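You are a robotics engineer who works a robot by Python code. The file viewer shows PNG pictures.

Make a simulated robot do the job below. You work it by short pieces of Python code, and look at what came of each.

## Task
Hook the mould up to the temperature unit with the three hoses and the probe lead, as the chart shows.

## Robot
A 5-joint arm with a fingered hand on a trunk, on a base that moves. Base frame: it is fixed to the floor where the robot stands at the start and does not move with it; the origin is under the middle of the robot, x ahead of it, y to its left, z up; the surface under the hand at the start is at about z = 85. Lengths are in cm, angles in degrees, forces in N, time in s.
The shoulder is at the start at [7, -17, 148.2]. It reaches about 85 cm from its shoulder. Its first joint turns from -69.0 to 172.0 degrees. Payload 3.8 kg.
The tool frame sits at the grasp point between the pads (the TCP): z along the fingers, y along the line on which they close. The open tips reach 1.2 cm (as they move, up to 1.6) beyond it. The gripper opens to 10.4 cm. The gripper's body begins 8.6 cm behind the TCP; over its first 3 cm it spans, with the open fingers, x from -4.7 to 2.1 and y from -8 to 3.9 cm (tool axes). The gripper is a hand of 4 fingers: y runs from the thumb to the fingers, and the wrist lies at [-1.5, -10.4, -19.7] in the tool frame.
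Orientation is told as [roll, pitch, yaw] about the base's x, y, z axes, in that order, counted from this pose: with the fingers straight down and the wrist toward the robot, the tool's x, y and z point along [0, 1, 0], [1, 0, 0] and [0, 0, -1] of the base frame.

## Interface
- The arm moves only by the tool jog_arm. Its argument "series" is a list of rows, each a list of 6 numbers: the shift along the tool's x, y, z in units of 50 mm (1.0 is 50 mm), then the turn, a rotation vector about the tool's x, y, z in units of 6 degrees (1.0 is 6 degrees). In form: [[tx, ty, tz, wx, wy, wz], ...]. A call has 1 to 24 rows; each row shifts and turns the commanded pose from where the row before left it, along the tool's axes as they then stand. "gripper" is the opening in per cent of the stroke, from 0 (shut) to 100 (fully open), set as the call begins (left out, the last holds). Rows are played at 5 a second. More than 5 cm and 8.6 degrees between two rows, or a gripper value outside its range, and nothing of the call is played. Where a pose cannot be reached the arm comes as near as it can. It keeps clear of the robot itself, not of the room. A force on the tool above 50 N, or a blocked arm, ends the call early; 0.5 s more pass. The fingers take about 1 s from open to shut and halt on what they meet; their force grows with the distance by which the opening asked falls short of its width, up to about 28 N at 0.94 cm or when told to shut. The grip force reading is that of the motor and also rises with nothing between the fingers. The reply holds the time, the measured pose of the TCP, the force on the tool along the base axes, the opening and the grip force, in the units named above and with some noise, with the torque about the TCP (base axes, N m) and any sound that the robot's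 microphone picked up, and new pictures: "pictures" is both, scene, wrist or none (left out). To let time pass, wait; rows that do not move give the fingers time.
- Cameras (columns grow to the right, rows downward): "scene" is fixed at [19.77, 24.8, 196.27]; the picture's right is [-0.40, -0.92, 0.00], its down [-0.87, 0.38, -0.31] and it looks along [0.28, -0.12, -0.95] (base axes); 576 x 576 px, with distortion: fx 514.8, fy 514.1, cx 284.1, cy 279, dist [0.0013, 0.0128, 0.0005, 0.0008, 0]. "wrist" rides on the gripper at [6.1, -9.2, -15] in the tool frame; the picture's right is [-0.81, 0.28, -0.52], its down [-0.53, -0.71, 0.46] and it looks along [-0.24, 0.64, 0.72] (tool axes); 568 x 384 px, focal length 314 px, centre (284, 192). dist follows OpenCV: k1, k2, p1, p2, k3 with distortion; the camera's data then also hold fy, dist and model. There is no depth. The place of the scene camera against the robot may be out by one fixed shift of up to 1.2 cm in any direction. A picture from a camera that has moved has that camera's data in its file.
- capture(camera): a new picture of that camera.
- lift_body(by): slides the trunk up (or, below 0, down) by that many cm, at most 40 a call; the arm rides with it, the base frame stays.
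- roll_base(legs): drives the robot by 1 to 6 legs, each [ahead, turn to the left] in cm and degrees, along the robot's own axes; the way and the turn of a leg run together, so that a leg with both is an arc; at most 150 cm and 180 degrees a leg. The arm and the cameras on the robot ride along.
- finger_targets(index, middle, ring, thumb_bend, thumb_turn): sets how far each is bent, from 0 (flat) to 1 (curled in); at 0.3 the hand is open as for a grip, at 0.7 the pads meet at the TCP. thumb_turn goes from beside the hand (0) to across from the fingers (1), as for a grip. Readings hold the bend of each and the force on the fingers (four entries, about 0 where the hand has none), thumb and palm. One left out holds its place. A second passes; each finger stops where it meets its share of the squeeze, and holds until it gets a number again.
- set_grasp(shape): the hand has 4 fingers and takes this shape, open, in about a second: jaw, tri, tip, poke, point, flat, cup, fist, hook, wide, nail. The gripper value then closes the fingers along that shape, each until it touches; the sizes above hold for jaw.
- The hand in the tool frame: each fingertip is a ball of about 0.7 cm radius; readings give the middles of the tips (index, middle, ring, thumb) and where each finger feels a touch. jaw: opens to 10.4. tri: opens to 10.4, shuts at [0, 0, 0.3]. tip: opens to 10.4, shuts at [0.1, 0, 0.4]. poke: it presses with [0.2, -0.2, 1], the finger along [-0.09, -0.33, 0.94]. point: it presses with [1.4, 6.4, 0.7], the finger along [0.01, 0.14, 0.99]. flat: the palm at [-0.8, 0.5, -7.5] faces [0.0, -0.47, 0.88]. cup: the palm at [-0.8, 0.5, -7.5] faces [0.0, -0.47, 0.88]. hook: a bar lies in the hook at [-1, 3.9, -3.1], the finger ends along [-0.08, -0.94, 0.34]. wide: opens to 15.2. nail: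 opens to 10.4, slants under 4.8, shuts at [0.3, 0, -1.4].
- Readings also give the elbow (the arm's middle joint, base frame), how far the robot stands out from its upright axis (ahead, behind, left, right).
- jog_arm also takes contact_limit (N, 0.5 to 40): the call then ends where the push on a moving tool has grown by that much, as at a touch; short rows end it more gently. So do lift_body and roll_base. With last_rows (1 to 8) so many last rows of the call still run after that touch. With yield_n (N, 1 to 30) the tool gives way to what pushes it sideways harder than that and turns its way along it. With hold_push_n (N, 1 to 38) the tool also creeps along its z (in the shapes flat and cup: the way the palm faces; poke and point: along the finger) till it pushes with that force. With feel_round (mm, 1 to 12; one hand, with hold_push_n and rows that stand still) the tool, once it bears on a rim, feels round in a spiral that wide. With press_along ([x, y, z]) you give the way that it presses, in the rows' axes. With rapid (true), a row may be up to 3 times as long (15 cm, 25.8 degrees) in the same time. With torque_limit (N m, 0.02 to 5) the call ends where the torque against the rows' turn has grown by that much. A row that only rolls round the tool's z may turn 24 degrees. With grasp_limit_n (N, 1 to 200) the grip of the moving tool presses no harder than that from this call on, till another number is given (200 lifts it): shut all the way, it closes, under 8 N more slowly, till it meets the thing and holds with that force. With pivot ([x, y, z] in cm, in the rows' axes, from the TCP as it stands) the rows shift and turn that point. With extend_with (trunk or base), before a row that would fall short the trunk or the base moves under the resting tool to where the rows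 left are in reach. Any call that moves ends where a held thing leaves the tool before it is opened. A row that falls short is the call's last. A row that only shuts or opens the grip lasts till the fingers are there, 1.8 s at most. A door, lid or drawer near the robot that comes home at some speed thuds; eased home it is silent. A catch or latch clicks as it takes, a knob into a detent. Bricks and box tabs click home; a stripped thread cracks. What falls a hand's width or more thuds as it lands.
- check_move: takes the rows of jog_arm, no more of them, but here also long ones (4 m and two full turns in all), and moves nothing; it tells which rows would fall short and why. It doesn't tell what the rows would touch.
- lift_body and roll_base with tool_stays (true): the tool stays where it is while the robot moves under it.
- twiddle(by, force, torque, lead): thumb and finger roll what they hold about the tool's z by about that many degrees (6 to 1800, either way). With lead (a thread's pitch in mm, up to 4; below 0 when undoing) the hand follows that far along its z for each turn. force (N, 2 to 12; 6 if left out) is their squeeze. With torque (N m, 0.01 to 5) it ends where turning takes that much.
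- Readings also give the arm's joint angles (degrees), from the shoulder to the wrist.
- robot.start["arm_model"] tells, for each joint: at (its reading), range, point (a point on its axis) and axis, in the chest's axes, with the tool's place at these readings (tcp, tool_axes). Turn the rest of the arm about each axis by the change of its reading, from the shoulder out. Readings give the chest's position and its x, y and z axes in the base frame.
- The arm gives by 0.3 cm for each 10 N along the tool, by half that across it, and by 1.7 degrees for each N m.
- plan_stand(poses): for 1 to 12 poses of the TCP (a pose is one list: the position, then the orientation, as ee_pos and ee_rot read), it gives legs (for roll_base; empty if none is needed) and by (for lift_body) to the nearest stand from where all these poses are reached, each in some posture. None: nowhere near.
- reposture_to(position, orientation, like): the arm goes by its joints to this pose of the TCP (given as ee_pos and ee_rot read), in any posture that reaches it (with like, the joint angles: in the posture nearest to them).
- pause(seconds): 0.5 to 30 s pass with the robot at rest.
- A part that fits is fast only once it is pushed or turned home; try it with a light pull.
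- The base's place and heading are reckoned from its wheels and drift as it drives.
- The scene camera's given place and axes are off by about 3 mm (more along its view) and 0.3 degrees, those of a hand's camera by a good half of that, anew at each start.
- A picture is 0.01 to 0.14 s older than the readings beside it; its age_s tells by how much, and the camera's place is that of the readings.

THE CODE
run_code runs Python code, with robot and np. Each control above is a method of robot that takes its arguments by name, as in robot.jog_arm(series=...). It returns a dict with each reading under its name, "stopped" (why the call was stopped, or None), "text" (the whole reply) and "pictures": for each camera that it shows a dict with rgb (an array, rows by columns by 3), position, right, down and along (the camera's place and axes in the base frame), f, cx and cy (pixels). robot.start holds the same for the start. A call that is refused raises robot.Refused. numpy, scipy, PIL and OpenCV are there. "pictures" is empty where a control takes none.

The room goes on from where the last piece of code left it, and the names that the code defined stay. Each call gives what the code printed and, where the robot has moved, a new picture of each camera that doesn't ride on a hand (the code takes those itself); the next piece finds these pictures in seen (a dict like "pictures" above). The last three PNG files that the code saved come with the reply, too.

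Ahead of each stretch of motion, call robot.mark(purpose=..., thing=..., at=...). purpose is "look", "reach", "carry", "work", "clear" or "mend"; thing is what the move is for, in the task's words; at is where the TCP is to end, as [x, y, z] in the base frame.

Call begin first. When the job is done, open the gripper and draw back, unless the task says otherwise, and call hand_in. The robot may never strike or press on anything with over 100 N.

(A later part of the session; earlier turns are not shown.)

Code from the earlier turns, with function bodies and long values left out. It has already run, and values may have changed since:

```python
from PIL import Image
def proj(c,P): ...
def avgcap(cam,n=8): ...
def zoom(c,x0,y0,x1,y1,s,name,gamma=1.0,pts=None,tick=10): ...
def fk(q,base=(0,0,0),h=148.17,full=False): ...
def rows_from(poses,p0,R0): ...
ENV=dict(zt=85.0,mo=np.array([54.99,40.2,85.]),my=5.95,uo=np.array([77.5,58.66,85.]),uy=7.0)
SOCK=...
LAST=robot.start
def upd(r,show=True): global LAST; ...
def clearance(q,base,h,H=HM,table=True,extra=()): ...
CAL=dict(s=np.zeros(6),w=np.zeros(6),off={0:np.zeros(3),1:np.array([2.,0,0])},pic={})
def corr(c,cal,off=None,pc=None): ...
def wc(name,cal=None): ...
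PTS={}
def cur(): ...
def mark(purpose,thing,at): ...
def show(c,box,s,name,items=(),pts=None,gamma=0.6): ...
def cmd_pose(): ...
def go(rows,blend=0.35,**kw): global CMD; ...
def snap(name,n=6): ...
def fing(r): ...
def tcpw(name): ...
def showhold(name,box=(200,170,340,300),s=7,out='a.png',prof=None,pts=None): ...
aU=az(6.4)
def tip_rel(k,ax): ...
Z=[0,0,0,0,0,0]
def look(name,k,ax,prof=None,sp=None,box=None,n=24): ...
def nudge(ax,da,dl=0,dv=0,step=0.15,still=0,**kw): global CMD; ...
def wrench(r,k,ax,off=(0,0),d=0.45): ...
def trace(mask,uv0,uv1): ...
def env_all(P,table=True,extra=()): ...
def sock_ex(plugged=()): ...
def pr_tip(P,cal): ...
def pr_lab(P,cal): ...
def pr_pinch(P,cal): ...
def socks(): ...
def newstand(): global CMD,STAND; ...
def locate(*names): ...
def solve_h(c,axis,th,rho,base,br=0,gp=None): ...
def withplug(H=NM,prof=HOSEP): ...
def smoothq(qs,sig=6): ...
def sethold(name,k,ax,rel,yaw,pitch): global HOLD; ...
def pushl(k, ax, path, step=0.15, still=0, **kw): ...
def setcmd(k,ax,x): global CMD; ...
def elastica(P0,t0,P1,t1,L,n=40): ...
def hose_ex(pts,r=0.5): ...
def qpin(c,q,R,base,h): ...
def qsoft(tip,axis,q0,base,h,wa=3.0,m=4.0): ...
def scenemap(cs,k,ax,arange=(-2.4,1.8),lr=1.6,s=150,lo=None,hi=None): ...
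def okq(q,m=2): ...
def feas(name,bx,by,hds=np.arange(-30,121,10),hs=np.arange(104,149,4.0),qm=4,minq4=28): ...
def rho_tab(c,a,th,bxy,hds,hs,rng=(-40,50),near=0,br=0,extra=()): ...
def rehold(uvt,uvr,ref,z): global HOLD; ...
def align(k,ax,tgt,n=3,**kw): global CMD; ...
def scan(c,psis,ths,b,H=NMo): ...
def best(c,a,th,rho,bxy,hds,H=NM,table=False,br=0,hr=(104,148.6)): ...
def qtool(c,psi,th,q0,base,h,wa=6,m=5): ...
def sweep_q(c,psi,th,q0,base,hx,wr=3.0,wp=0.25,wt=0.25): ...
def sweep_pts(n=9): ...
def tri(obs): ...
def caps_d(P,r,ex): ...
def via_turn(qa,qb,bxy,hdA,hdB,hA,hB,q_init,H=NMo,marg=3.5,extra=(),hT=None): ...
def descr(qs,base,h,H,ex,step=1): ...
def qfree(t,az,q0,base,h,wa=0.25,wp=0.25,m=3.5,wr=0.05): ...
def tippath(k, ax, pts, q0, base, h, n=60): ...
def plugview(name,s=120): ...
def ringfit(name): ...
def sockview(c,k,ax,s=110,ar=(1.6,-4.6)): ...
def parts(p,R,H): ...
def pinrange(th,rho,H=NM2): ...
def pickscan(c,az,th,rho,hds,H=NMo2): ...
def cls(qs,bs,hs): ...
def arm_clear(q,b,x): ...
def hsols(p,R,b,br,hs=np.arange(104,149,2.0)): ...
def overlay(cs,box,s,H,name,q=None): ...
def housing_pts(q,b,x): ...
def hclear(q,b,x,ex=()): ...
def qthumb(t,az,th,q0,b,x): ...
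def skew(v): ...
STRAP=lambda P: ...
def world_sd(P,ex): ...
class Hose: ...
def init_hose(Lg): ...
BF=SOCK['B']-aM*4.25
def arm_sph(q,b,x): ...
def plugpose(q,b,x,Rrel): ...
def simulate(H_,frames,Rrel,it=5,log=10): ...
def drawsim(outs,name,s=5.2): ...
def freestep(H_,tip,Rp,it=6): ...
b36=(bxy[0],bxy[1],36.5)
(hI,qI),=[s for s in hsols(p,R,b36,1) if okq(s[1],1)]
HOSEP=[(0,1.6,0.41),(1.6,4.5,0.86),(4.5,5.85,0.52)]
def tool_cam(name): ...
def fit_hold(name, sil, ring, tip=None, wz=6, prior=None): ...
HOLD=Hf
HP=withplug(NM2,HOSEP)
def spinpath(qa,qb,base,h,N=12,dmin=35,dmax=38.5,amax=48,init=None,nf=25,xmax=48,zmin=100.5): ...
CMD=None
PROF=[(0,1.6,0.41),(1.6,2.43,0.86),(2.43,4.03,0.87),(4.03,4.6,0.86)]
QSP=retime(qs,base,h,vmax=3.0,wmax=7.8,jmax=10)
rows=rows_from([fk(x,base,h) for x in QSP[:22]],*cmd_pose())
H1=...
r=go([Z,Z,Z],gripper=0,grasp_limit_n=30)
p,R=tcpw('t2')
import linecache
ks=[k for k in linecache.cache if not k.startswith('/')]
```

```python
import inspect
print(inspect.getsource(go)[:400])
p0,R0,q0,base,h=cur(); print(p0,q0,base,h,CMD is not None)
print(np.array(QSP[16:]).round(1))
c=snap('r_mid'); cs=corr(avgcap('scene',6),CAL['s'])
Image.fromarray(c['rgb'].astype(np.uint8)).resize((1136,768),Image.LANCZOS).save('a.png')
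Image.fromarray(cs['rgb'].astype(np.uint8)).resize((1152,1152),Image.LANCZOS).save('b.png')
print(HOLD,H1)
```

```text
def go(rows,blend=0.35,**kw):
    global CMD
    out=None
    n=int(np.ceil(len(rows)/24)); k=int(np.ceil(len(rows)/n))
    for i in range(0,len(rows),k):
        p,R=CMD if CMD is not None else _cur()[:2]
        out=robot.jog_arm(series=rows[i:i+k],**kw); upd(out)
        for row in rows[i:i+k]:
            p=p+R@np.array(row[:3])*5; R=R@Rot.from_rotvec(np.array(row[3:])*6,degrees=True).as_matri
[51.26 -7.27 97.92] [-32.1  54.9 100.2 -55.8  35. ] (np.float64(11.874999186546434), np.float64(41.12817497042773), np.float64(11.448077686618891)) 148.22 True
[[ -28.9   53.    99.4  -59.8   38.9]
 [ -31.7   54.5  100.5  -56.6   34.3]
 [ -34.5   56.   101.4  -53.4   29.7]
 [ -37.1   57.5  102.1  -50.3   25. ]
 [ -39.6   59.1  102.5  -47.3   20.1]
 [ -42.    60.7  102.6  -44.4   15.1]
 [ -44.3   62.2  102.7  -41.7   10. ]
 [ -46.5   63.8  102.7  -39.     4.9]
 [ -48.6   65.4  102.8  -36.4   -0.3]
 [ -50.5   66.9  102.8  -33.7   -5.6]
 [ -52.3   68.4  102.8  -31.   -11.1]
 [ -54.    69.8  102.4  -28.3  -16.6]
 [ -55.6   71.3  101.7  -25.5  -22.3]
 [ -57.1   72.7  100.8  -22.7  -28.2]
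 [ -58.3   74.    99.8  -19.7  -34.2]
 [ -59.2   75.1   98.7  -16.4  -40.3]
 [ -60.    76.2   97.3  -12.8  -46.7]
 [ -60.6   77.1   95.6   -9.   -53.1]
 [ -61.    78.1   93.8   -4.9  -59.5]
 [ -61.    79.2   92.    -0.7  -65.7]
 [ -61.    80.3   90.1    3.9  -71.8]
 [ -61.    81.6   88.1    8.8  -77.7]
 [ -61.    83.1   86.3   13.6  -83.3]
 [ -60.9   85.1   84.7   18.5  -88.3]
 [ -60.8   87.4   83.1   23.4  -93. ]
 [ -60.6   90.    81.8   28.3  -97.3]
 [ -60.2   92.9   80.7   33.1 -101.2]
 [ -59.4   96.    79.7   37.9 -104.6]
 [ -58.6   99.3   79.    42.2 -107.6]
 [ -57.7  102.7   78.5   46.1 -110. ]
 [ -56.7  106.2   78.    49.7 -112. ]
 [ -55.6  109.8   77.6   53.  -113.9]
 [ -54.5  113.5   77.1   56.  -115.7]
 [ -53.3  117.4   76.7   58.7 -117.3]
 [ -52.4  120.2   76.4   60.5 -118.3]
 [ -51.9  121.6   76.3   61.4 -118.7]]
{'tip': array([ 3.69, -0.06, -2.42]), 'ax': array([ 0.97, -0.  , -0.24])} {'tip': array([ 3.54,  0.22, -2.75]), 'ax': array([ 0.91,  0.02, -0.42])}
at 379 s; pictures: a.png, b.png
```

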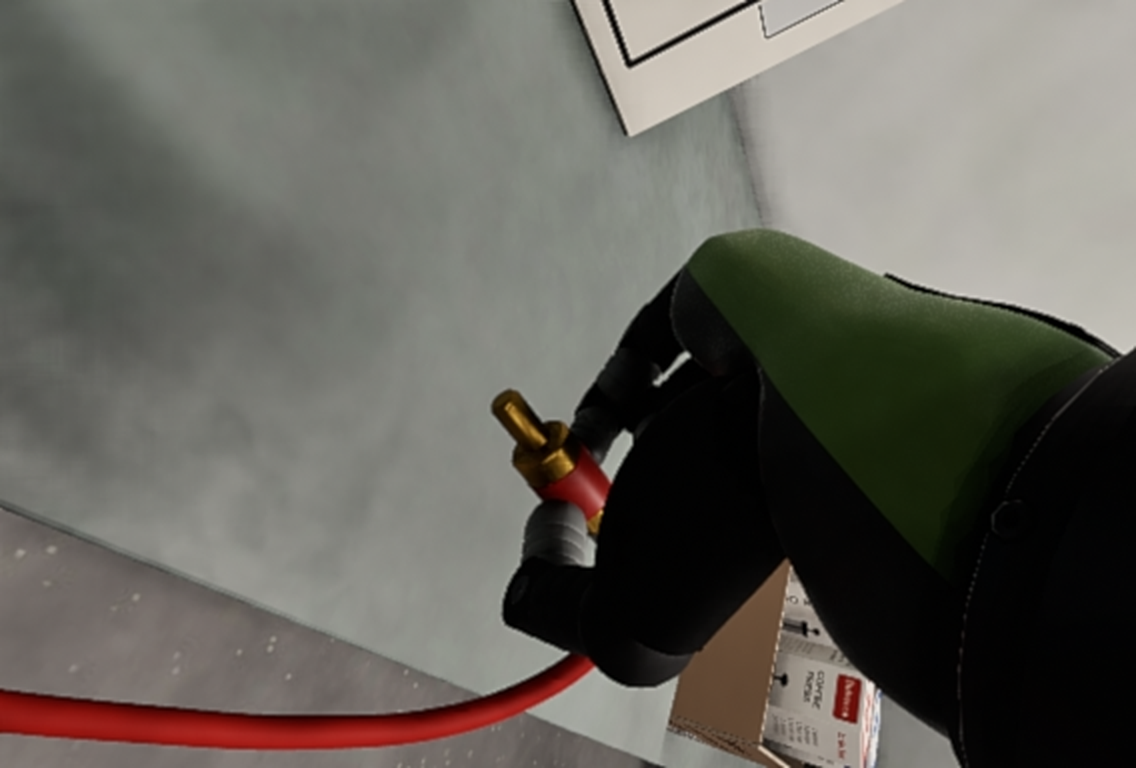

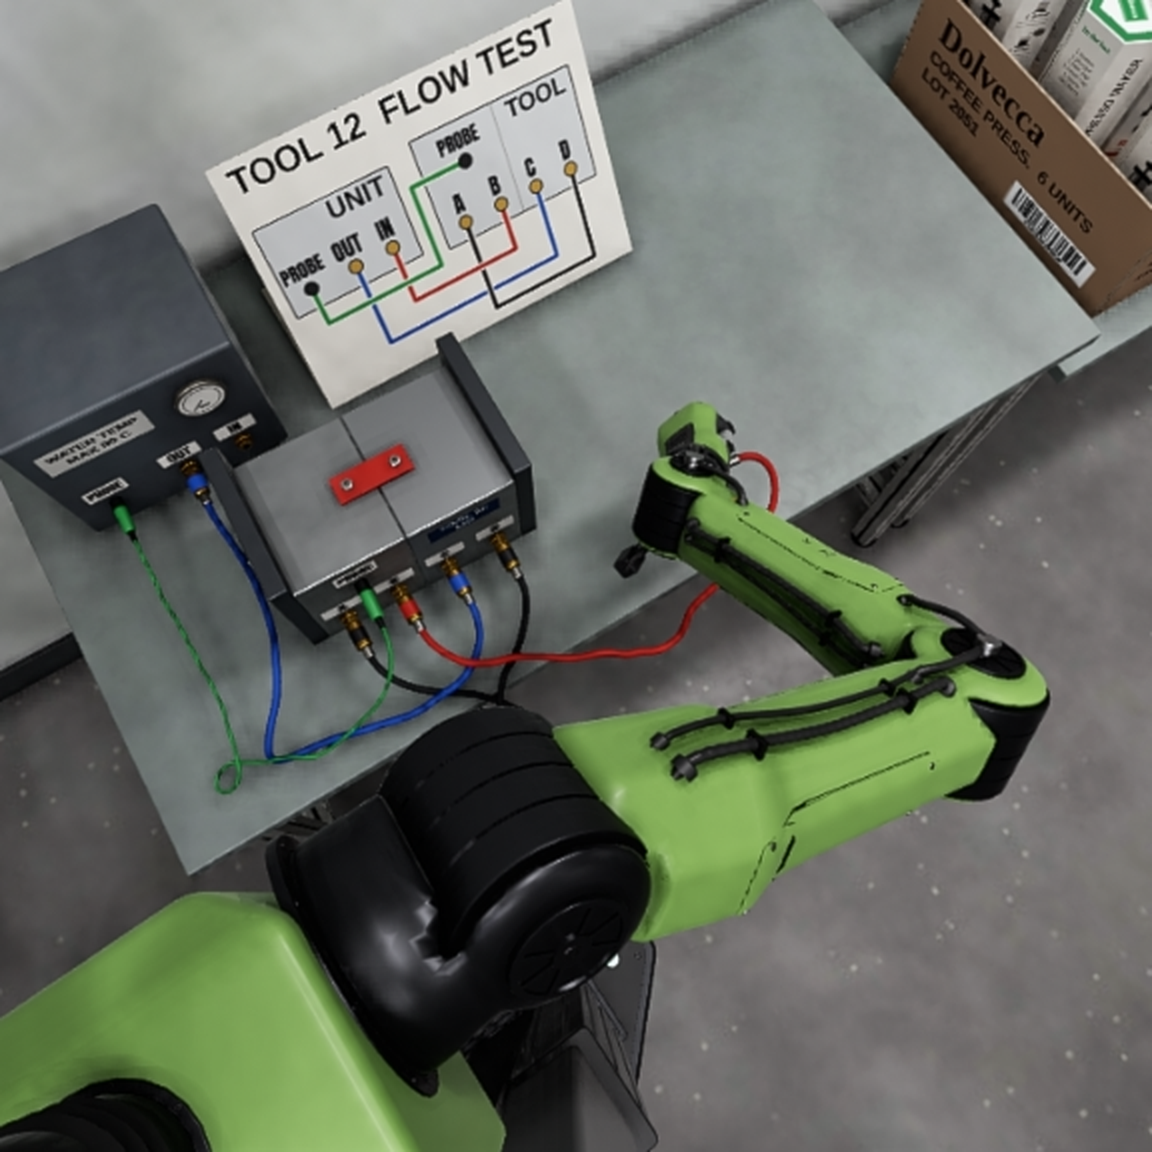

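```python
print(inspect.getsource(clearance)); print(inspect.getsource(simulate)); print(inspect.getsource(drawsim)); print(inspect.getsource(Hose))
p0,R0,q0,base,h=cur()
for i,x in enumerate(QSP[17:]):
    p,R=fk(x,base,h); a=R@H1['ax']; print(17+i,p.round(1),'plug dir',a.round(2),'z',R[:,2].round(2),'dB',np.linalg.norm(p-BF).round(1))
rows=rows_from([fk(x,base,h) for x in QSP[18:35]],*cmd_pose()); print(robot.check_move(series=rows)['text'])
```

```text
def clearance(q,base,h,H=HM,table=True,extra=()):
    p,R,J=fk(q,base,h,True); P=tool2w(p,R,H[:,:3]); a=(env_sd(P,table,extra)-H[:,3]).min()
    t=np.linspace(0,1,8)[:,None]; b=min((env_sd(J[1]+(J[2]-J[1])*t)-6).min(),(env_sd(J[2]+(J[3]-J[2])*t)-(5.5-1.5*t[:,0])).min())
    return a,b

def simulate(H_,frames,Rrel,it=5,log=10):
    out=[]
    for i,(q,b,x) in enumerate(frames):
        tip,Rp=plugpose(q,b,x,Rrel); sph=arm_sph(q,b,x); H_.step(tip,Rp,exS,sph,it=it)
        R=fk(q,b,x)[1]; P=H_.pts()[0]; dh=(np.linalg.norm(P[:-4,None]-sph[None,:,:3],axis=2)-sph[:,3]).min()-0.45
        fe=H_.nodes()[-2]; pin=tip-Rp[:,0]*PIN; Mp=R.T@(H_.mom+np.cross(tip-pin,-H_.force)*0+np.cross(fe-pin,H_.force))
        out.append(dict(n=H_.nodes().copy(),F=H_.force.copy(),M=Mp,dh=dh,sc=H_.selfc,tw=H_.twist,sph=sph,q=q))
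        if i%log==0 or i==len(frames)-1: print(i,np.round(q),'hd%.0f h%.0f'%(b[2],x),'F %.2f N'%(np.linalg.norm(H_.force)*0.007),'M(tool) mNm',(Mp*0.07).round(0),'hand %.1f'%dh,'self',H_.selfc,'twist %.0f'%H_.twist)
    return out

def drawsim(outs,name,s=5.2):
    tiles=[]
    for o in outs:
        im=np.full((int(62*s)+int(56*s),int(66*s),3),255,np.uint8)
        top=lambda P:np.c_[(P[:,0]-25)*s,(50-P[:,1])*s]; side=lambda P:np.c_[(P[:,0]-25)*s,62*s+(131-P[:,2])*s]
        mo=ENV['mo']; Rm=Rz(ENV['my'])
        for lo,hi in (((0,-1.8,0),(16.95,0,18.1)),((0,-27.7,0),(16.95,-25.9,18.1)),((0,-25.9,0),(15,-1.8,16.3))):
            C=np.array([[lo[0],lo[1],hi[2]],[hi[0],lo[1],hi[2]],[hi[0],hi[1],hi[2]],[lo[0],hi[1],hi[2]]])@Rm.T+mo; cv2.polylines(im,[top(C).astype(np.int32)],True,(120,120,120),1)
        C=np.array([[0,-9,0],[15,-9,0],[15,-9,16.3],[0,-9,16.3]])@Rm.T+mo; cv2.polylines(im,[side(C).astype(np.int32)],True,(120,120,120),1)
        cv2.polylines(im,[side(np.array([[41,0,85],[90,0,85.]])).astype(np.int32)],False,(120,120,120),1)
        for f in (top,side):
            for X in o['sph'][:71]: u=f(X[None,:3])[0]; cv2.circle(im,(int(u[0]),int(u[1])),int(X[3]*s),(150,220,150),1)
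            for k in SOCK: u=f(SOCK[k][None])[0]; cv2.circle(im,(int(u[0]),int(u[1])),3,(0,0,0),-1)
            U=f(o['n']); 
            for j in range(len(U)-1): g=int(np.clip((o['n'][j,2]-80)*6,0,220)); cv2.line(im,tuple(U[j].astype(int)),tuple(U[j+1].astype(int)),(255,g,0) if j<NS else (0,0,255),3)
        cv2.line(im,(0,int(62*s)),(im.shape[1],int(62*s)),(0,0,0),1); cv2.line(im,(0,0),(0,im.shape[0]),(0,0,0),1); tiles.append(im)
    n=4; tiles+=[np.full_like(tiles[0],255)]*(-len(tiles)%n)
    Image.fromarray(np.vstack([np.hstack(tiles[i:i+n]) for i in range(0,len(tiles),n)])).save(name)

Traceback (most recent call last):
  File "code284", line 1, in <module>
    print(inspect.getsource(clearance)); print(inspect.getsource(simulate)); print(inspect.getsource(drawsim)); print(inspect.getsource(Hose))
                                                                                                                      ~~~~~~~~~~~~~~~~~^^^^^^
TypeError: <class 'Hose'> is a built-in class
at 379 s; pictures: none, as the robot has not moved
```

```python
p0,R0,q0,base,h=cur()
for i,x in enumerate(QSP[17:]):
    p,R=fk(x,base,h); a=R@H1['ax']; print(17+i,p.round(1),'plug dir',a.round(2),'z',R[:,2].round(2),'dB',np.linalg.norm(p-BF).round(1),'clear',np.round(clearance(x,base,h,HP),1))
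rows=rows_from([fk(x,base,h) for x in QSP[18:35]],*cmd_pose()); print(robot.check_move(series=rows)['text'])
```

```text
17 [51.2 -7.  98. ] plug dir [ 0.03  0.98 -0.21] z [-0.15 -0.59 -0.79] dB 36.0 clear [12.2 16. ]
18 [50.7 -6.9 98. ] plug dir [-0.1   0.97 -0.24] z [-0.11 -0.63 -0.77] dB 35.9 clear [12.2 16.8]
19 [50.2 -6.9 98. ] plug dir [-0.22  0.94 -0.26] z [-0.07 -0.67 -0.74] dB 35.9 clear [12.1 17.6]
20 [49.6 -7.1 98. ] plug dir [-0.35  0.9  -0.28] z [-0.02 -0.7  -0.71] dB 36.1 clear [12.1 18.4]
21 [49.1 -7.3 98. ] plug dir [-0.46  0.84 -0.3 ] z [ 0.03 -0.73 -0.68] dB 36.3 clear [12.  19.2]
22 [48.7 -7.5 98. ] plug dir [-0.57  0.76 -0.3 ] z [ 0.09 -0.75 -0.66] dB 36.6 clear [12.  19.9]
23 [48.3 -7.7 98. ] plug dir [-0.67  0.67 -0.31] z [ 0.15 -0.76 -0.63] dB 36.7 clear [12.  20.6]
24 [48.1 -7.7 98.1] plug dir [-0.76  0.58 -0.3 ] z [ 0.21 -0.77 -0.61] dB 36.8 clear [12.  21.2]
25 [47.9 -7.7 98.1] plug dir [-0.84  0.47 -0.29] z [ 0.28 -0.76 -0.59] dB 36.7 clear [11.9 21.8]
26 [47.9 -7.5 98.2] plug dir [-0.9   0.35 -0.27] z [ 0.35 -0.74 -0.57] dB 36.6 clear [11.8 22.3]
27 [47.9 -7.5 98.2] plug dir [-0.94  0.22 -0.25] z [ 0.42 -0.71 -0.56] dB 36.6 clear [11.7 22.8]
28 [47.8 -7.6 98.2] plug dir [-0.97  0.09 -0.23] z [ 0.49 -0.68 -0.54] dB 36.7 clear [11.6 23.3]
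29 [47.9 -7.8 98.2] plug dir [-0.98 -0.04 -0.2 ] z [ 0.56 -0.64 -0.53] dB 36.9 clear [11.4 23.8]
30 [48.2 -7.8 98.2] plug dir [-0.97 -0.17 -0.17] z [ 0.63 -0.58 -0.52] dB 36.9 clear [11.3 24.2]
31 [48.6 -7.7 98.3] plug dir [-0.94 -0.3  -0.15] z [ 0.69 -0.52 -0.51] dB 36.8 clear [11.3 24.5]
32 [49.1 -7.6 98.4] plug dir [-0.9  -0.42 -0.13] z [ 0.75 -0.44 -0.5 ] dB 36.7 clear [11.3 24.9]
33 [49.5 -7.5 98.5] plug dir [-0.84 -0.54 -0.11] z [ 0.8  -0.35 -0.49] dB 36.6 clear [11.3 25.4]
34 [50.2 -7.4 98.8] plug dir [-0.76 -0.65 -0.1 ] z [ 0.84 -0.26 -0.48] dB 36.5 clear [11.5 25.8]
35 [51.1 -7.  99.2] plug dir [-0.66 -0.74 -0.09] z [ 0.87 -0.16 -0.46] dB 36.3 clear [11.8 26.1]
36 [52.  -6.6 99.8] plug dir [-0.56 -0.82 -0.09] z [ 0.89 -0.05 -0.45] dB 36.1 clear [12.2 26.5]
37 [ 52.8  -6.1 100.4] plug dir [-0.44 -0.89 -0.08] z [ 0.9   0.06 -0.43] dB 35.9 clear [12.7 26.9]
38 [ 53.7  -5.4 101.3] plug dir [-0.32 -0.94 -0.08] z [ 0.9   0.18 -0.41] dB 35.6 clear [13.4 27.3]
39 [ 54.7  -4.5 102.3] plug dir [-0.19 -0.98 -0.08] z [ 0.88  0.29 -0.39] dB 35.2 clear [14.4 27.5]
40 [ 55.8  -3.4 103.6] plug dir [-0.06 -0.99 -0.08] z [ 0.84  0.4  -0.36] dB 34.9 clear [13.9 27.7]
41 [ 56.9  -2.1 105.1] plug dir [ 0.07 -0.99 -0.09] z [ 0.79  0.51 -0.34] dB 34.6 clear [12.8 27.9]
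42 [ 58.1  -0.5 106.8] plug dir [ 0.21 -0.97 -0.09] z [ 0.73  0.61 -0.31] dB 34.3 clear [11.9 28. ]
43 [ 59.4   1.2 108.7] plug dir [ 0.33 -0.94 -0.09] z [ 0.65  0.71 -0.28] dB 34.3 clear [11.4 28.2]
44 [ 60.6   3.  110.8] plug dir [ 0.45 -0.89 -0.09] z [ 0.57  0.78 -0.26] dB 34.5 clear [11.4 28.5]
45 [ 61.7   4.8 112.9] plug dir [ 0.55 -0.83 -0.08] z [ 0.48  0.84 -0.24] dB 35.0 clear [11.5 29. ]
46 [ 62.8   6.5 115. ] plug dir [ 0.63 -0.77 -0.07] z [ 0.39  0.89 -0.22] dB 35.7 clear [11.9 29.7]
47 [ 63.8   8.3 117.2] plug dir [ 0.71 -0.7  -0.06] z [ 0.31  0.93 -0.21] dB 36.7 clear [12.8 30.7]
48 [ 64.7  10.  119.4] plug dir [ 0.78 -0.63 -0.03] z [ 0.22  0.95 -0.21] dB 37.9 clear [14.2 32. ]
49 [ 65.6  11.7 121.7] plug dir [ 0.84 -0.55 -0.01] z [ 0.13  0.97 -0.22] dB 39.3 clear [15.8 33.4]
50 [ 66.2  12.9 123.3] plug dir [ 0.87 -0.49  0.01] z [ 0.07  0.97 -0.23] dB 40.4 clear [17.  34.5]
51 [ 66.5  13.5 124.1] plug dir [ 0.89 -0.46  0.02] z [ 0.04  0.97 -0.23] dB 41.0 clear [17.7 35. ]
every row is in reach
fingertips at the last pose, as now bent (base frame): [[46.6, -6.9, 98.3], [43.9, -5.5, 102.1], [44.1, -4.0, 103.0], [47.3, -8.3, 100.5]]
at 379 s; pictures: scene
```

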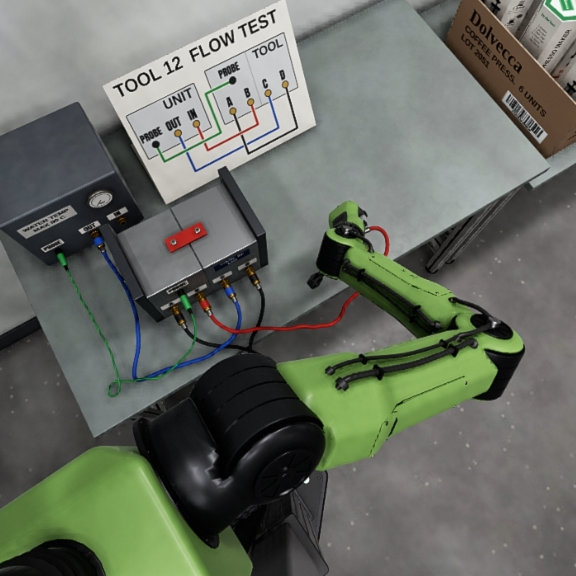

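```python
mark('carry','red hose plug to IN',SOCK['IN']-aU*3.0)
r=go(rows); fing(r)
c=snap('r_mid2')
Image.fromarray(c['rgb'].astype(np.uint8)).resize((1136,768),Image.LANCZOS).save('b.png')
HOLD=H1
showhold('r_mid2',(220,180,340,290),6,'a.png',PROF)
```

```text
t 382.7 stop None pos [48.24, -7.81, 98.86] rot [-32.9, 55.2, 123.8] F [-0.1, 0.6, 1.2] gap 1.19 gf 12.0
   q [-61.0, 78.2, 93.9, -5.1, -59.6] base [10.44, 41.53, 10.4] chest [10.81, 41.27, 148.24]
   | touch: [[0.18, 0.77, -1.3], -, -, [0.27, -0.83, -1.53]]
   | joints allow a turn about the tool's z of: [0.0, 0.0]
   meas-cmd [-0.09 -0.05  0.1 ] [-0.1  -0.16 -0.28]
  ff [12.6, 0.1, 0.0, 0.0, 12.2, 0.1] tips [0.31, 1.24, -1.41] [0.31, -1.37, -1.58] touch [[0.18, 0.77, -1.3], None, None, [0.27, -0.83, -1.53]] bend [0.74, 1.0, 1.0, 0.5, 1.0]
at 383 s; pictures: scene, b.png, a.png
```

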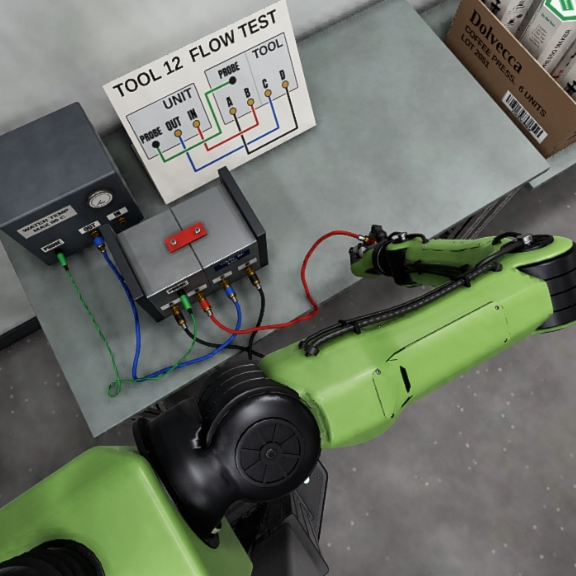

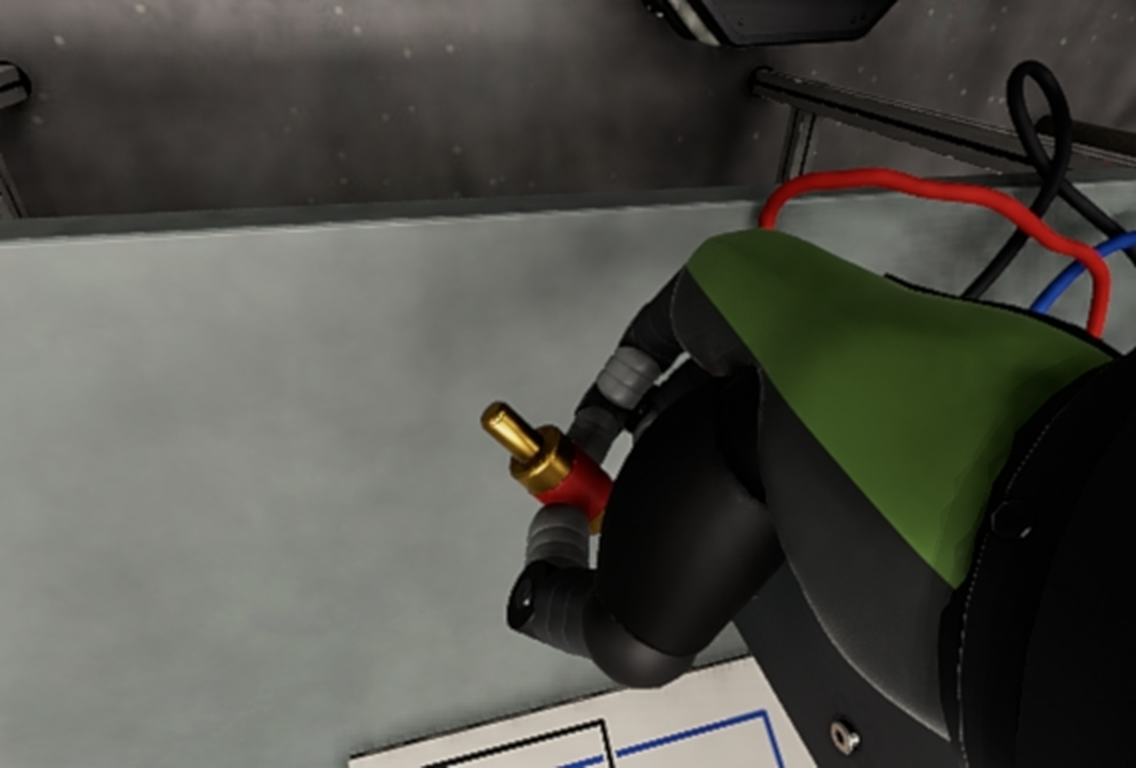

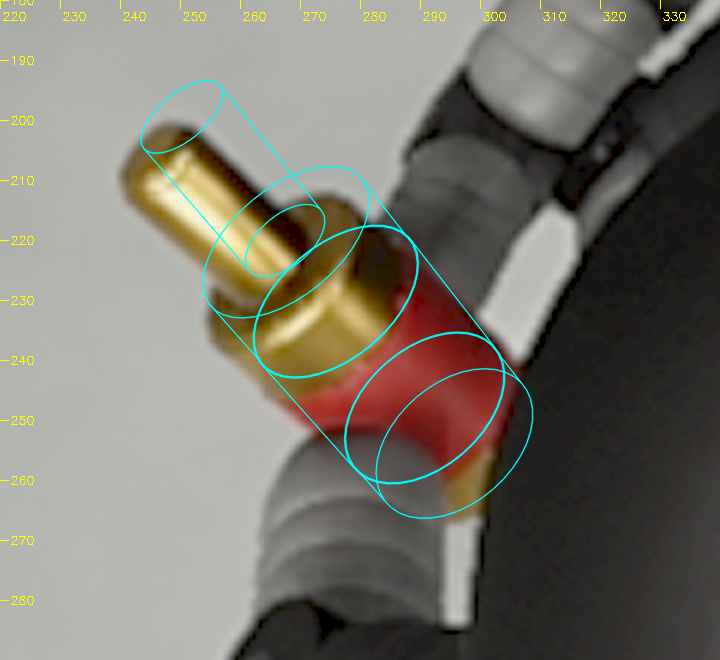

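```python
print(PROF,HOSEP)
zz=lambda x,y:(220+x/6-0.5,180+y/6-0.5)
rn=PROF[0][2] if len(PROF[0])>2 else 0.42
sil=[(*zz(125,190),rn),(*zz(225,285),rn),(*zz(203,135),rn),(*zz(270,198),rn),(*zz(212,340),0.87),(*zz(300,425),0.87),(*zz(358,207),0.87),(*zz(470,303),0.87)]
ring=[(*zz(300,395),2.43,0.87),(*zz(360,360),2.43,0.87),(*zz(400,300),2.43,0.87),(*zz(445,478),4.03,0.87),(*zz(490,447),4.03,0.87)]
H2=fit_hold('r_mid2',sil,ring,zz(165,165),wz=10); print(H2)
HOLD=H2; showhold('r_mid2',(220,180,340,290),6,'a.png',PROF)
```

```text
[(0, 1.6, 0.41), (1.6, 2.43, 0.86), (2.43, 4.03, 0.87), (4.03, 4.6, 0.86)] [(0, 1.6, 0.41), (1.6, 4.5, 0.86), (4.5, 5.85, 0.52)]
theta -19.6 yaw -3.4 station 3.48 dy 0.11 dn 0.24 res [-0.04  0.02 -0.01 -0.02 -0.02  0.06 -0.02  0.04 -0.04 -0.06 -0.06 -0.02  0.05  0.02 -0.12  0.09]
{'tip': array([ 3.63, -0.12, -2.56]), 'ax': array([ 0.94, -0.06, -0.34])}
at 383 s; pictures: a.png
```

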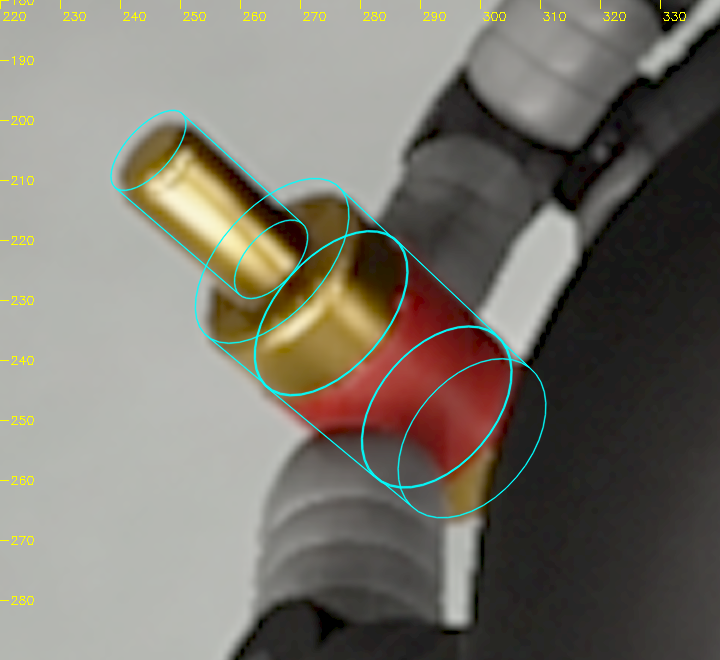

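```python
p0,R0,q0,base,h=cur()
rows=rows_from([fk(x,base,h) for x in QSP[35:]],*cmd_pose()); t=robot.check_move(series=rows)['text']; print(t)
if t.startswith('every row'):
    r=go(rows,contact_limit=None) if False else go(rows); fing(r)
    c=snap('r_mid3')
    Image.fromarray(c['rgb'].astype(np.uint8)).resize((1136,768),Image.LANCZOS).save('b.png')
    showhold('r_mid3',(220,180,340,290),6,'a.png',PROF)
```

```text
every row is in reach
fingertips at the last pose, as now bent (base frame): [[65.2, 11.2, 123.1], [63.8, 7.3, 125.7], [62.2, 6.7, 126.1], [65.4, 11.7, 125.7]]
t 386.6 stop None pos [64.94, 12.96, 124.0] rot [-16.0, 75.9, -109.6] F [0.5, -0.6, -0.3] gap 1.17 gf 27.6
   q [-52.0, 121.9, 76.5, 60.9, -118.5] base [10.44, 41.53, 10.4] chest [10.82, 41.3, 148.26]
   | touch: [[0.25, 0.74, -1.29], -, -, [0.22, -0.87, -1.49]]
   | joints allow a turn about the tool's z of: [0.0, 0.0]
   meas-cmd [-0.04  0.22 -0.07] [-0.14 -0.01  0.04]
  ff [25.8, 0.0, 0.0, 0.1, 24.1, 0.1] tips [0.36, 1.24, -1.5] [0.17, -1.47, -1.57] touch [[0.25, 0.74, -1.29], None, None, [0.22, -0.87, -1.49]] bend [0.74, 1.0, 1.0, 0.5, 1.0]
at 387 s; pictures: scene, b.png, a.png
```

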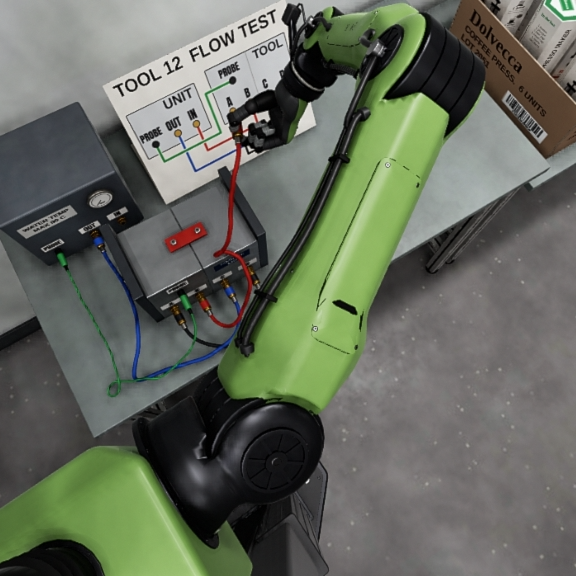

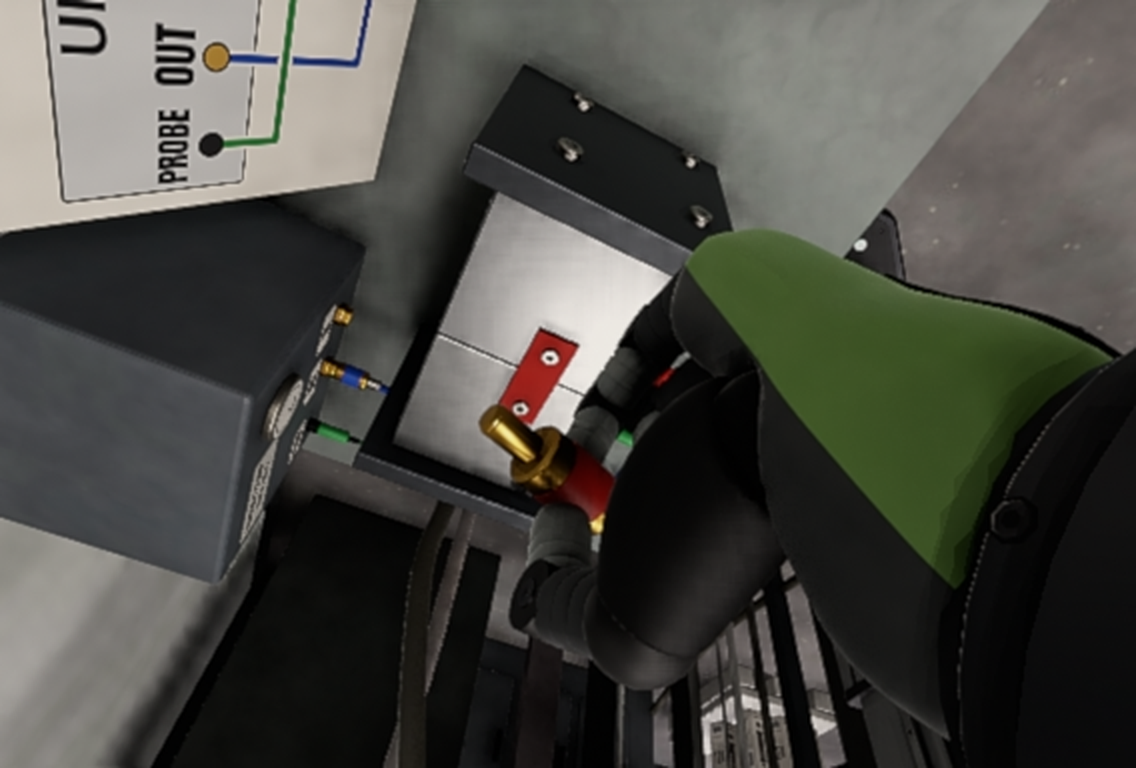

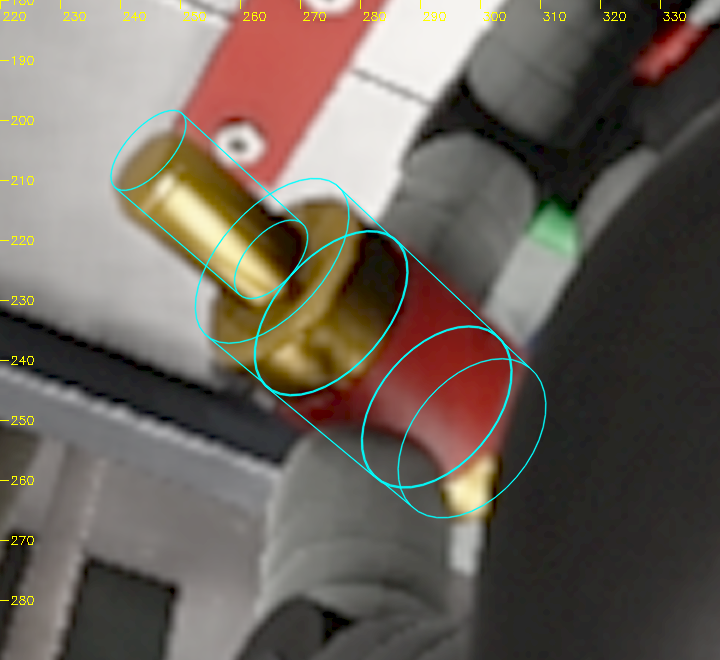

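```python
cs=corr(avgcap('scene',10),CAL['s'])
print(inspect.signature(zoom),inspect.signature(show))
im=cs['rgb'][90:360,140:320]; Image.fromarray((255*(im/255.)**0.7).astype(np.uint8)).resize((720,1080),Image.LANCZOS).save('a.png')
p0,R0,q0,base,h=cur(); print(p0,q0,base,h,b36,qI,hI)
for hd in (11.4,16,21,26,31,36.5):
    b=(base[0],base[1],hd); p,R=fk(q0,b,h); print(hd,p.round(1),'dB',np.linalg.norm(p-BF).round(1),np.round(clearance(q0,b,h,HP),1))
print(LAST['text'])
```

```text
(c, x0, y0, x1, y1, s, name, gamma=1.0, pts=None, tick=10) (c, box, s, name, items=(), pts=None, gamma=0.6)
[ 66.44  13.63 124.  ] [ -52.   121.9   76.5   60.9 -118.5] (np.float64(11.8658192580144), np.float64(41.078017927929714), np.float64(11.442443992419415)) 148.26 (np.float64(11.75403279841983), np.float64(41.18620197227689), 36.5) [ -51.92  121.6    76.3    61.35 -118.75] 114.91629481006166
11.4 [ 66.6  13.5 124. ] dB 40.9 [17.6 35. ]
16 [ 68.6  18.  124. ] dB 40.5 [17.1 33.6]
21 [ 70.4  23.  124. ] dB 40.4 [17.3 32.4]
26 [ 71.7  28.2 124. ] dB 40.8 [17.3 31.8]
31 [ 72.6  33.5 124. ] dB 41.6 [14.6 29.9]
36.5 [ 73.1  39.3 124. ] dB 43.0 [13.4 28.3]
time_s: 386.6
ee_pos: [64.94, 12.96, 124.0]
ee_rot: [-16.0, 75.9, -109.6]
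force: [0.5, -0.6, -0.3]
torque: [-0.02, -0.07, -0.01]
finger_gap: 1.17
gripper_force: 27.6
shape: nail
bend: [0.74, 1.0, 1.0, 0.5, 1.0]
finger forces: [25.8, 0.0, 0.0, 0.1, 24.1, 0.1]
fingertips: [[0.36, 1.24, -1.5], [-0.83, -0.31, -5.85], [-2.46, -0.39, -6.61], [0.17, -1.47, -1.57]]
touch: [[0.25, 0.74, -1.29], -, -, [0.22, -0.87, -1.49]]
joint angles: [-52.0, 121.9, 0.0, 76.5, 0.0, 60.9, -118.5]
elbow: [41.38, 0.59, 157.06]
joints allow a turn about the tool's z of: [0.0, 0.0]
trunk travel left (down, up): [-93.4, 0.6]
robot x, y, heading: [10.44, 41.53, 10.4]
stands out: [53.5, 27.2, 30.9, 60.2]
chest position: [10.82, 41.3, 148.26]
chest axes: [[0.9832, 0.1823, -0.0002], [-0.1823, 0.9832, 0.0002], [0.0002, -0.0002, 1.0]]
at 387 s; pictures: a.png
```

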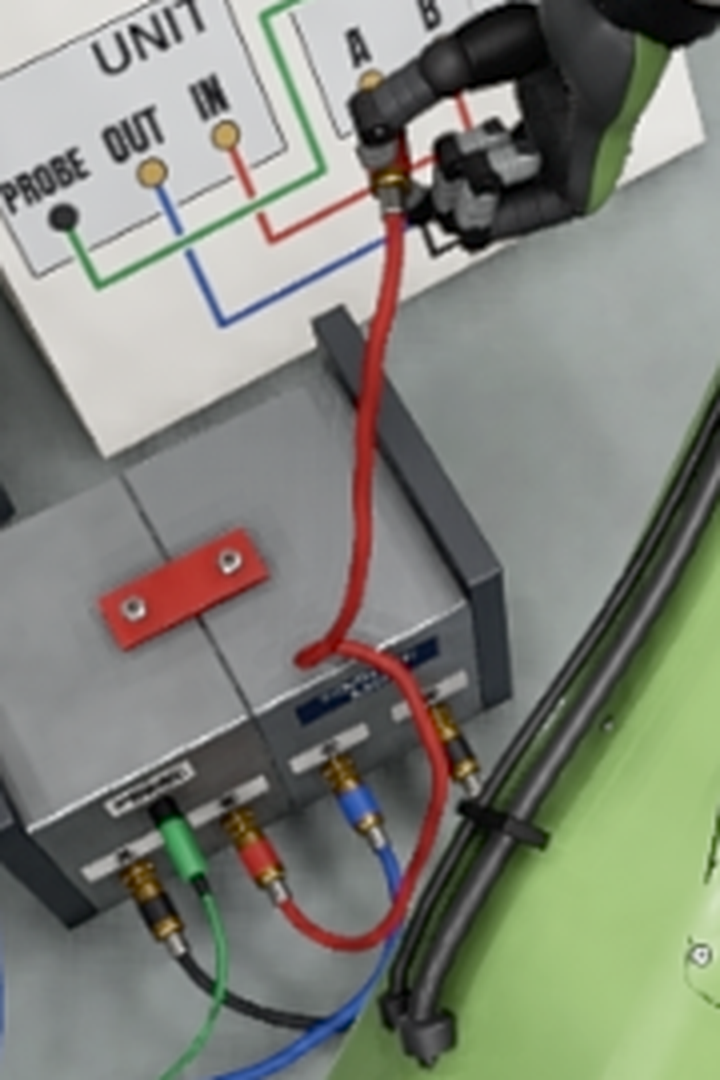

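```python
r=upd(robot.roll_base(legs=[[0,24.5]])); newstand(); fing(r)
c=snap('r_in0'); cs=corr(avgcap('scene',10),CAL['s'])
Image.fromarray((255*(c['rgb']/255.)**0.7).astype(np.uint8)).resize((1136,768),Image.LANCZOS).save('b.png')
print(cur()); print({k:np.round(v,1) for k,v in PTS.items()})
```

```text
t 389.1 stop None pos [71.84, 38.55, 123.96] rot [-16.1, 75.9, -84.7] F [-0.3, -1.2, -1.6] gap 1.16 gf 28.4
   q [-52.0, 121.7, 76.5, 61.0, -118.6] base [10.85, 41.19, 35.8] chest [10.82, 41.21, 148.31]
   | touch: [[0.23, 0.87, -1.28], -, -, [0.26, -0.9, -1.51]]
  ff [26.7, 0.0, 0.0, 0.1, 24.2, 0.0] tips [0.36, 1.24, -1.5] [0.17, -1.47, -1.57] touch [[0.23, 0.87, -1.28], None, None, [0.26, -0.9, -1.51]] bend [0.74, 1.0, 1.0, 0.5, 1.0]
(array([ 72.92,  39.33, 123.96]), array([[ 0.93,  0.03, -0.38],
       [ 0.37, -0.24,  0.9 ],
       [-0.07, -0.97, -0.23]]), array([ -52. ,  121.7,   76.5,   61. , -118.6]), (np.float64(11.867292973342872), np.float64(40.98802999449901), np.float64(36.6071280279678)), 148.31)
{'B2t': array([46.2, 16.8, 85.9]), 'IN': array([76.7, 38.3, 91.1]), 'INbl': array([77.6, 40.6, 92.6]), 'INbr': array([78.1, 36.1, 92.5]), 'INtl': array([77.7, 40.6, 94.8]), 'INtr': array([78.2, 36.2, 94.8]), 'K1c': array([62.3, 46.5, 85.9]), 'K1t': array([65. , 45.6, 85.9]), 'K2t': array([66.4, 50.6, 85.9]), 'Lbi': array([ 71.3,  39.2, 103.1]), 'Lbo': array([ 71.2,  40.9, 103. ]), 'Lfi': array([ 54.5,  37.7, 103.3]), 'Lfo': array([ 54.3,  39.4, 103.2]), 'OUT': array([76. , 44.7, 91.1]), 'OUTbl': array([76.9, 47.1, 92.5]), 'OUTbr': array([77.4, 42.6, 92.5]), 'OUTtl': array([76.9, 47.1, 94.8]), 'OUTtr': array([77.5, 42.6, 94.8]), 'R1c': array([73.4,  1.6, 86.6]), 'R1f': array([73.1, -1. , 86.1]), 'R1t': array([74.6,  4.5, 85.9]), 'R2c': array([78.4,  0.3, 86.6]), 'R2f':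 array([78.2, -2.2, 86.2]), 'R2t': array([79.7,  3.4, 85.9]), 'UP': array([75. , 53.1, 91.1]), 'UPbl': array([75.9, 55.5, 92.5]), 'UPbr': array([76.4, 51. , 92.5]), 'UPtl': array([75.9, 55.4, 94.8]), 'UPtr': array([76.5, 51. , 94.8]), 'chb': array([83.9, 18.9, 88.9]), 'chk': array([82.4, -6.3, 93.7]), 'chr': array([ 86.6, -13.6,  85.3]), 'K2c': array([63.4, 51.5, 86.3]), 'Lbb': array([71. , 41.2, 85.1]), 'bolt': array([66.1, 41.2, 88. ]), 'chl': array([80.4, 28. , 85.4]), 'Abl': array([54.5, 36.7, 91. ]), 'Abr': array([54.9, 32.3, 90.9]), 'Atl': array([54.5, 36.7, 93.2]), 'Atr': array([54.9, 32.3, 93.2]), 'B1t': array([51.1, 18. , 85.8]), 'Bbl': array([55.1, 30.8, 91. ]), 'Btl': array([55.1, 30.8, 93.2]), 'Cbl': array([55.7, 24.8, 90.9]), 'Cbr': array([56.2, 20.3, 91. ]), 'Ctl': array([55.8, 24.8, 93.2]), 'Ctr': array([56.2, 20.4, 93.2]), 'Dtl': array([56.4, 18.9, 93.2]), 'Dtr': array([56.9, 14.4, 93.2]), 'Lfb': array([54.3, 39.4, 85. ]), 'MPbl': array([54.8, 33.7, 97.9]), 'MPbr': array([55.2, 29.3, 97.9]), 'MPtl': array([ 54.8,  33.7, 100.2]), 'MPtr': array([ 55.2,  29.3, 100.2]), 'npl': array([55.8, 23.6, 97. ]), 'A': array([53.6, 34.4, 89.5]), 'B': array([54.2, 28.4, 89.5]), 'Bbr': array([55.6, 26.3, 91. ]), 'Btr': array([55.6, 26.3, 93.2]), 'C': array([54.8, 22.5, 89.5]), 'D': array([55.5, 16.5, 89.5]), 'Dbl': array([56.4, 18.9, 90.9]), 'MP': array([53.8, 31.4, 96.5]), 'Rfo': array([ 57.5,  11.8, 103. ]), 'Rfi': array([ 57.3,  13.6, 103. ]), 'Rbo': array([ 74.2,  13.6, 103. ]), 'Rbi': array([ 74. ,  15.4, 103. ]), 'Gc': array([65.5,  5.2, 85.6]), 'X2t': array([63. , -6.7, 85.9]), 'X2r': array([58.8, -2.9, 85.9])}
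at 390 s; pictures: scene, b.png
```

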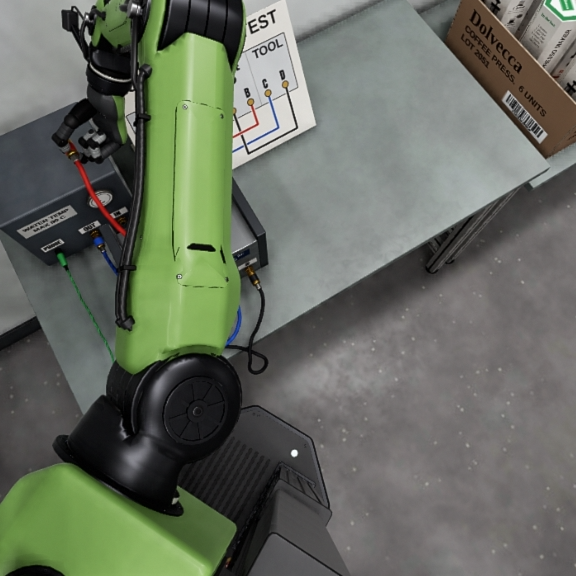

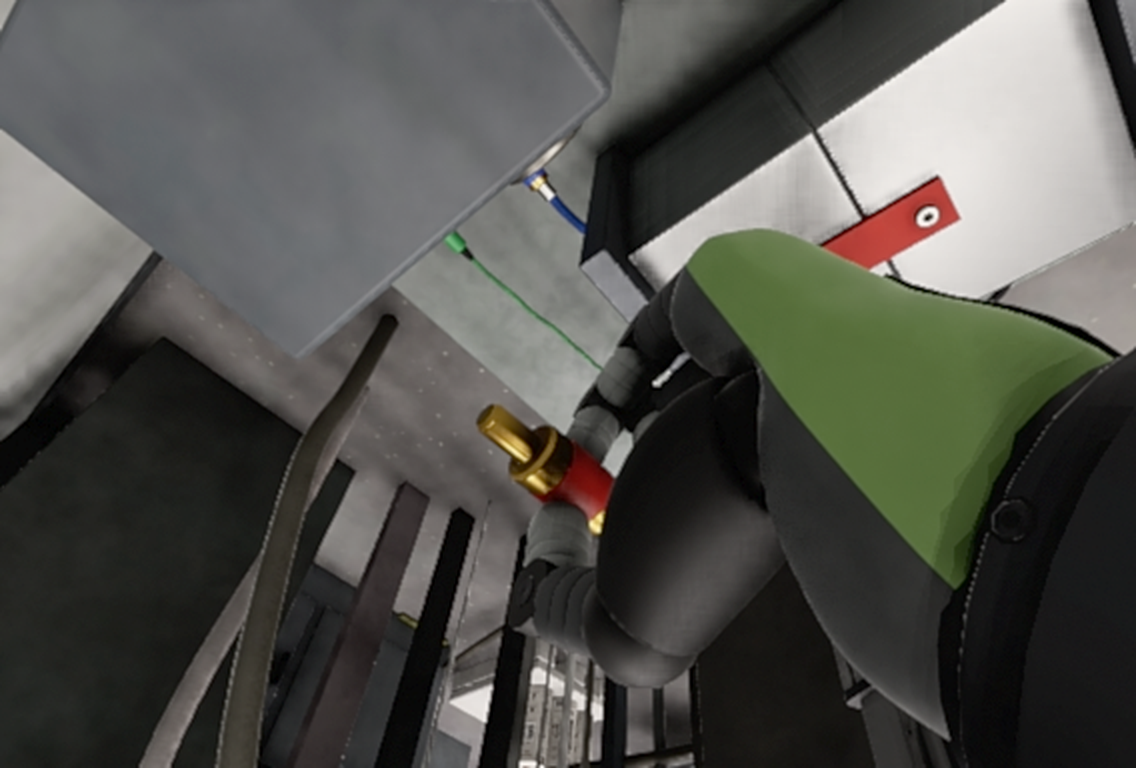

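```python
print(ENV)
c=wc('r_in0'); 
pts={k:PTS[k] for k in ('Lbi','Lbo','Lbb','Rbi','Rbo','OUT','UP','IN')}
for k,v in pts.items(): print(k,proj(c,[v]).round(1),proj(wc('r_mid3'),[v]).round(1))
```

```text
{'zt': 85.03, 'mo': array([54.29, 39.36, 85.03]), 'my': 5.7, 'uo': array([75.85, 57.59, 85.2 ]), 'uy': 6.4, 'bf': 0.0, 'bb': 15.0}
Lbi [[305.8 119. ]] [[179.6 223.3]]
Lbo [[293.9 126.2]] [[176.9 229.3]]
Lbb [[300.6  76.8]] [[209.1 167. ]]
Rbi [[550. -53.]] [[230.5  83.1]]
Rbo [[577.7 -72.1]] [[236.3  67.6]]
OUT [[258.9  74. ]] [[168.7 185. ]]
UP [[219.1 108.3]] [[160.2 214. ]]
IN [[294.4  43.3]] [[176.2 159.3]]
at 390 s; pictures: none, as the robot has not moved
```

```python
c3=wc('r_mid3'); c=wc('r_in0')
L=[PTS[k] for k in ('Lbi','Lbo','Lbb','Rbi','Rbo','OUT','UP','IN','chl','INtl','INtr','INbl','INbr')]
zoom(c3,90,20,320,300,4,'a.png',0.6,L)
zoom(c,130,10,500,200,3.5,'b.png',0.6,L)
```

```text
at 390 s; pictures: a.png, b.png
```

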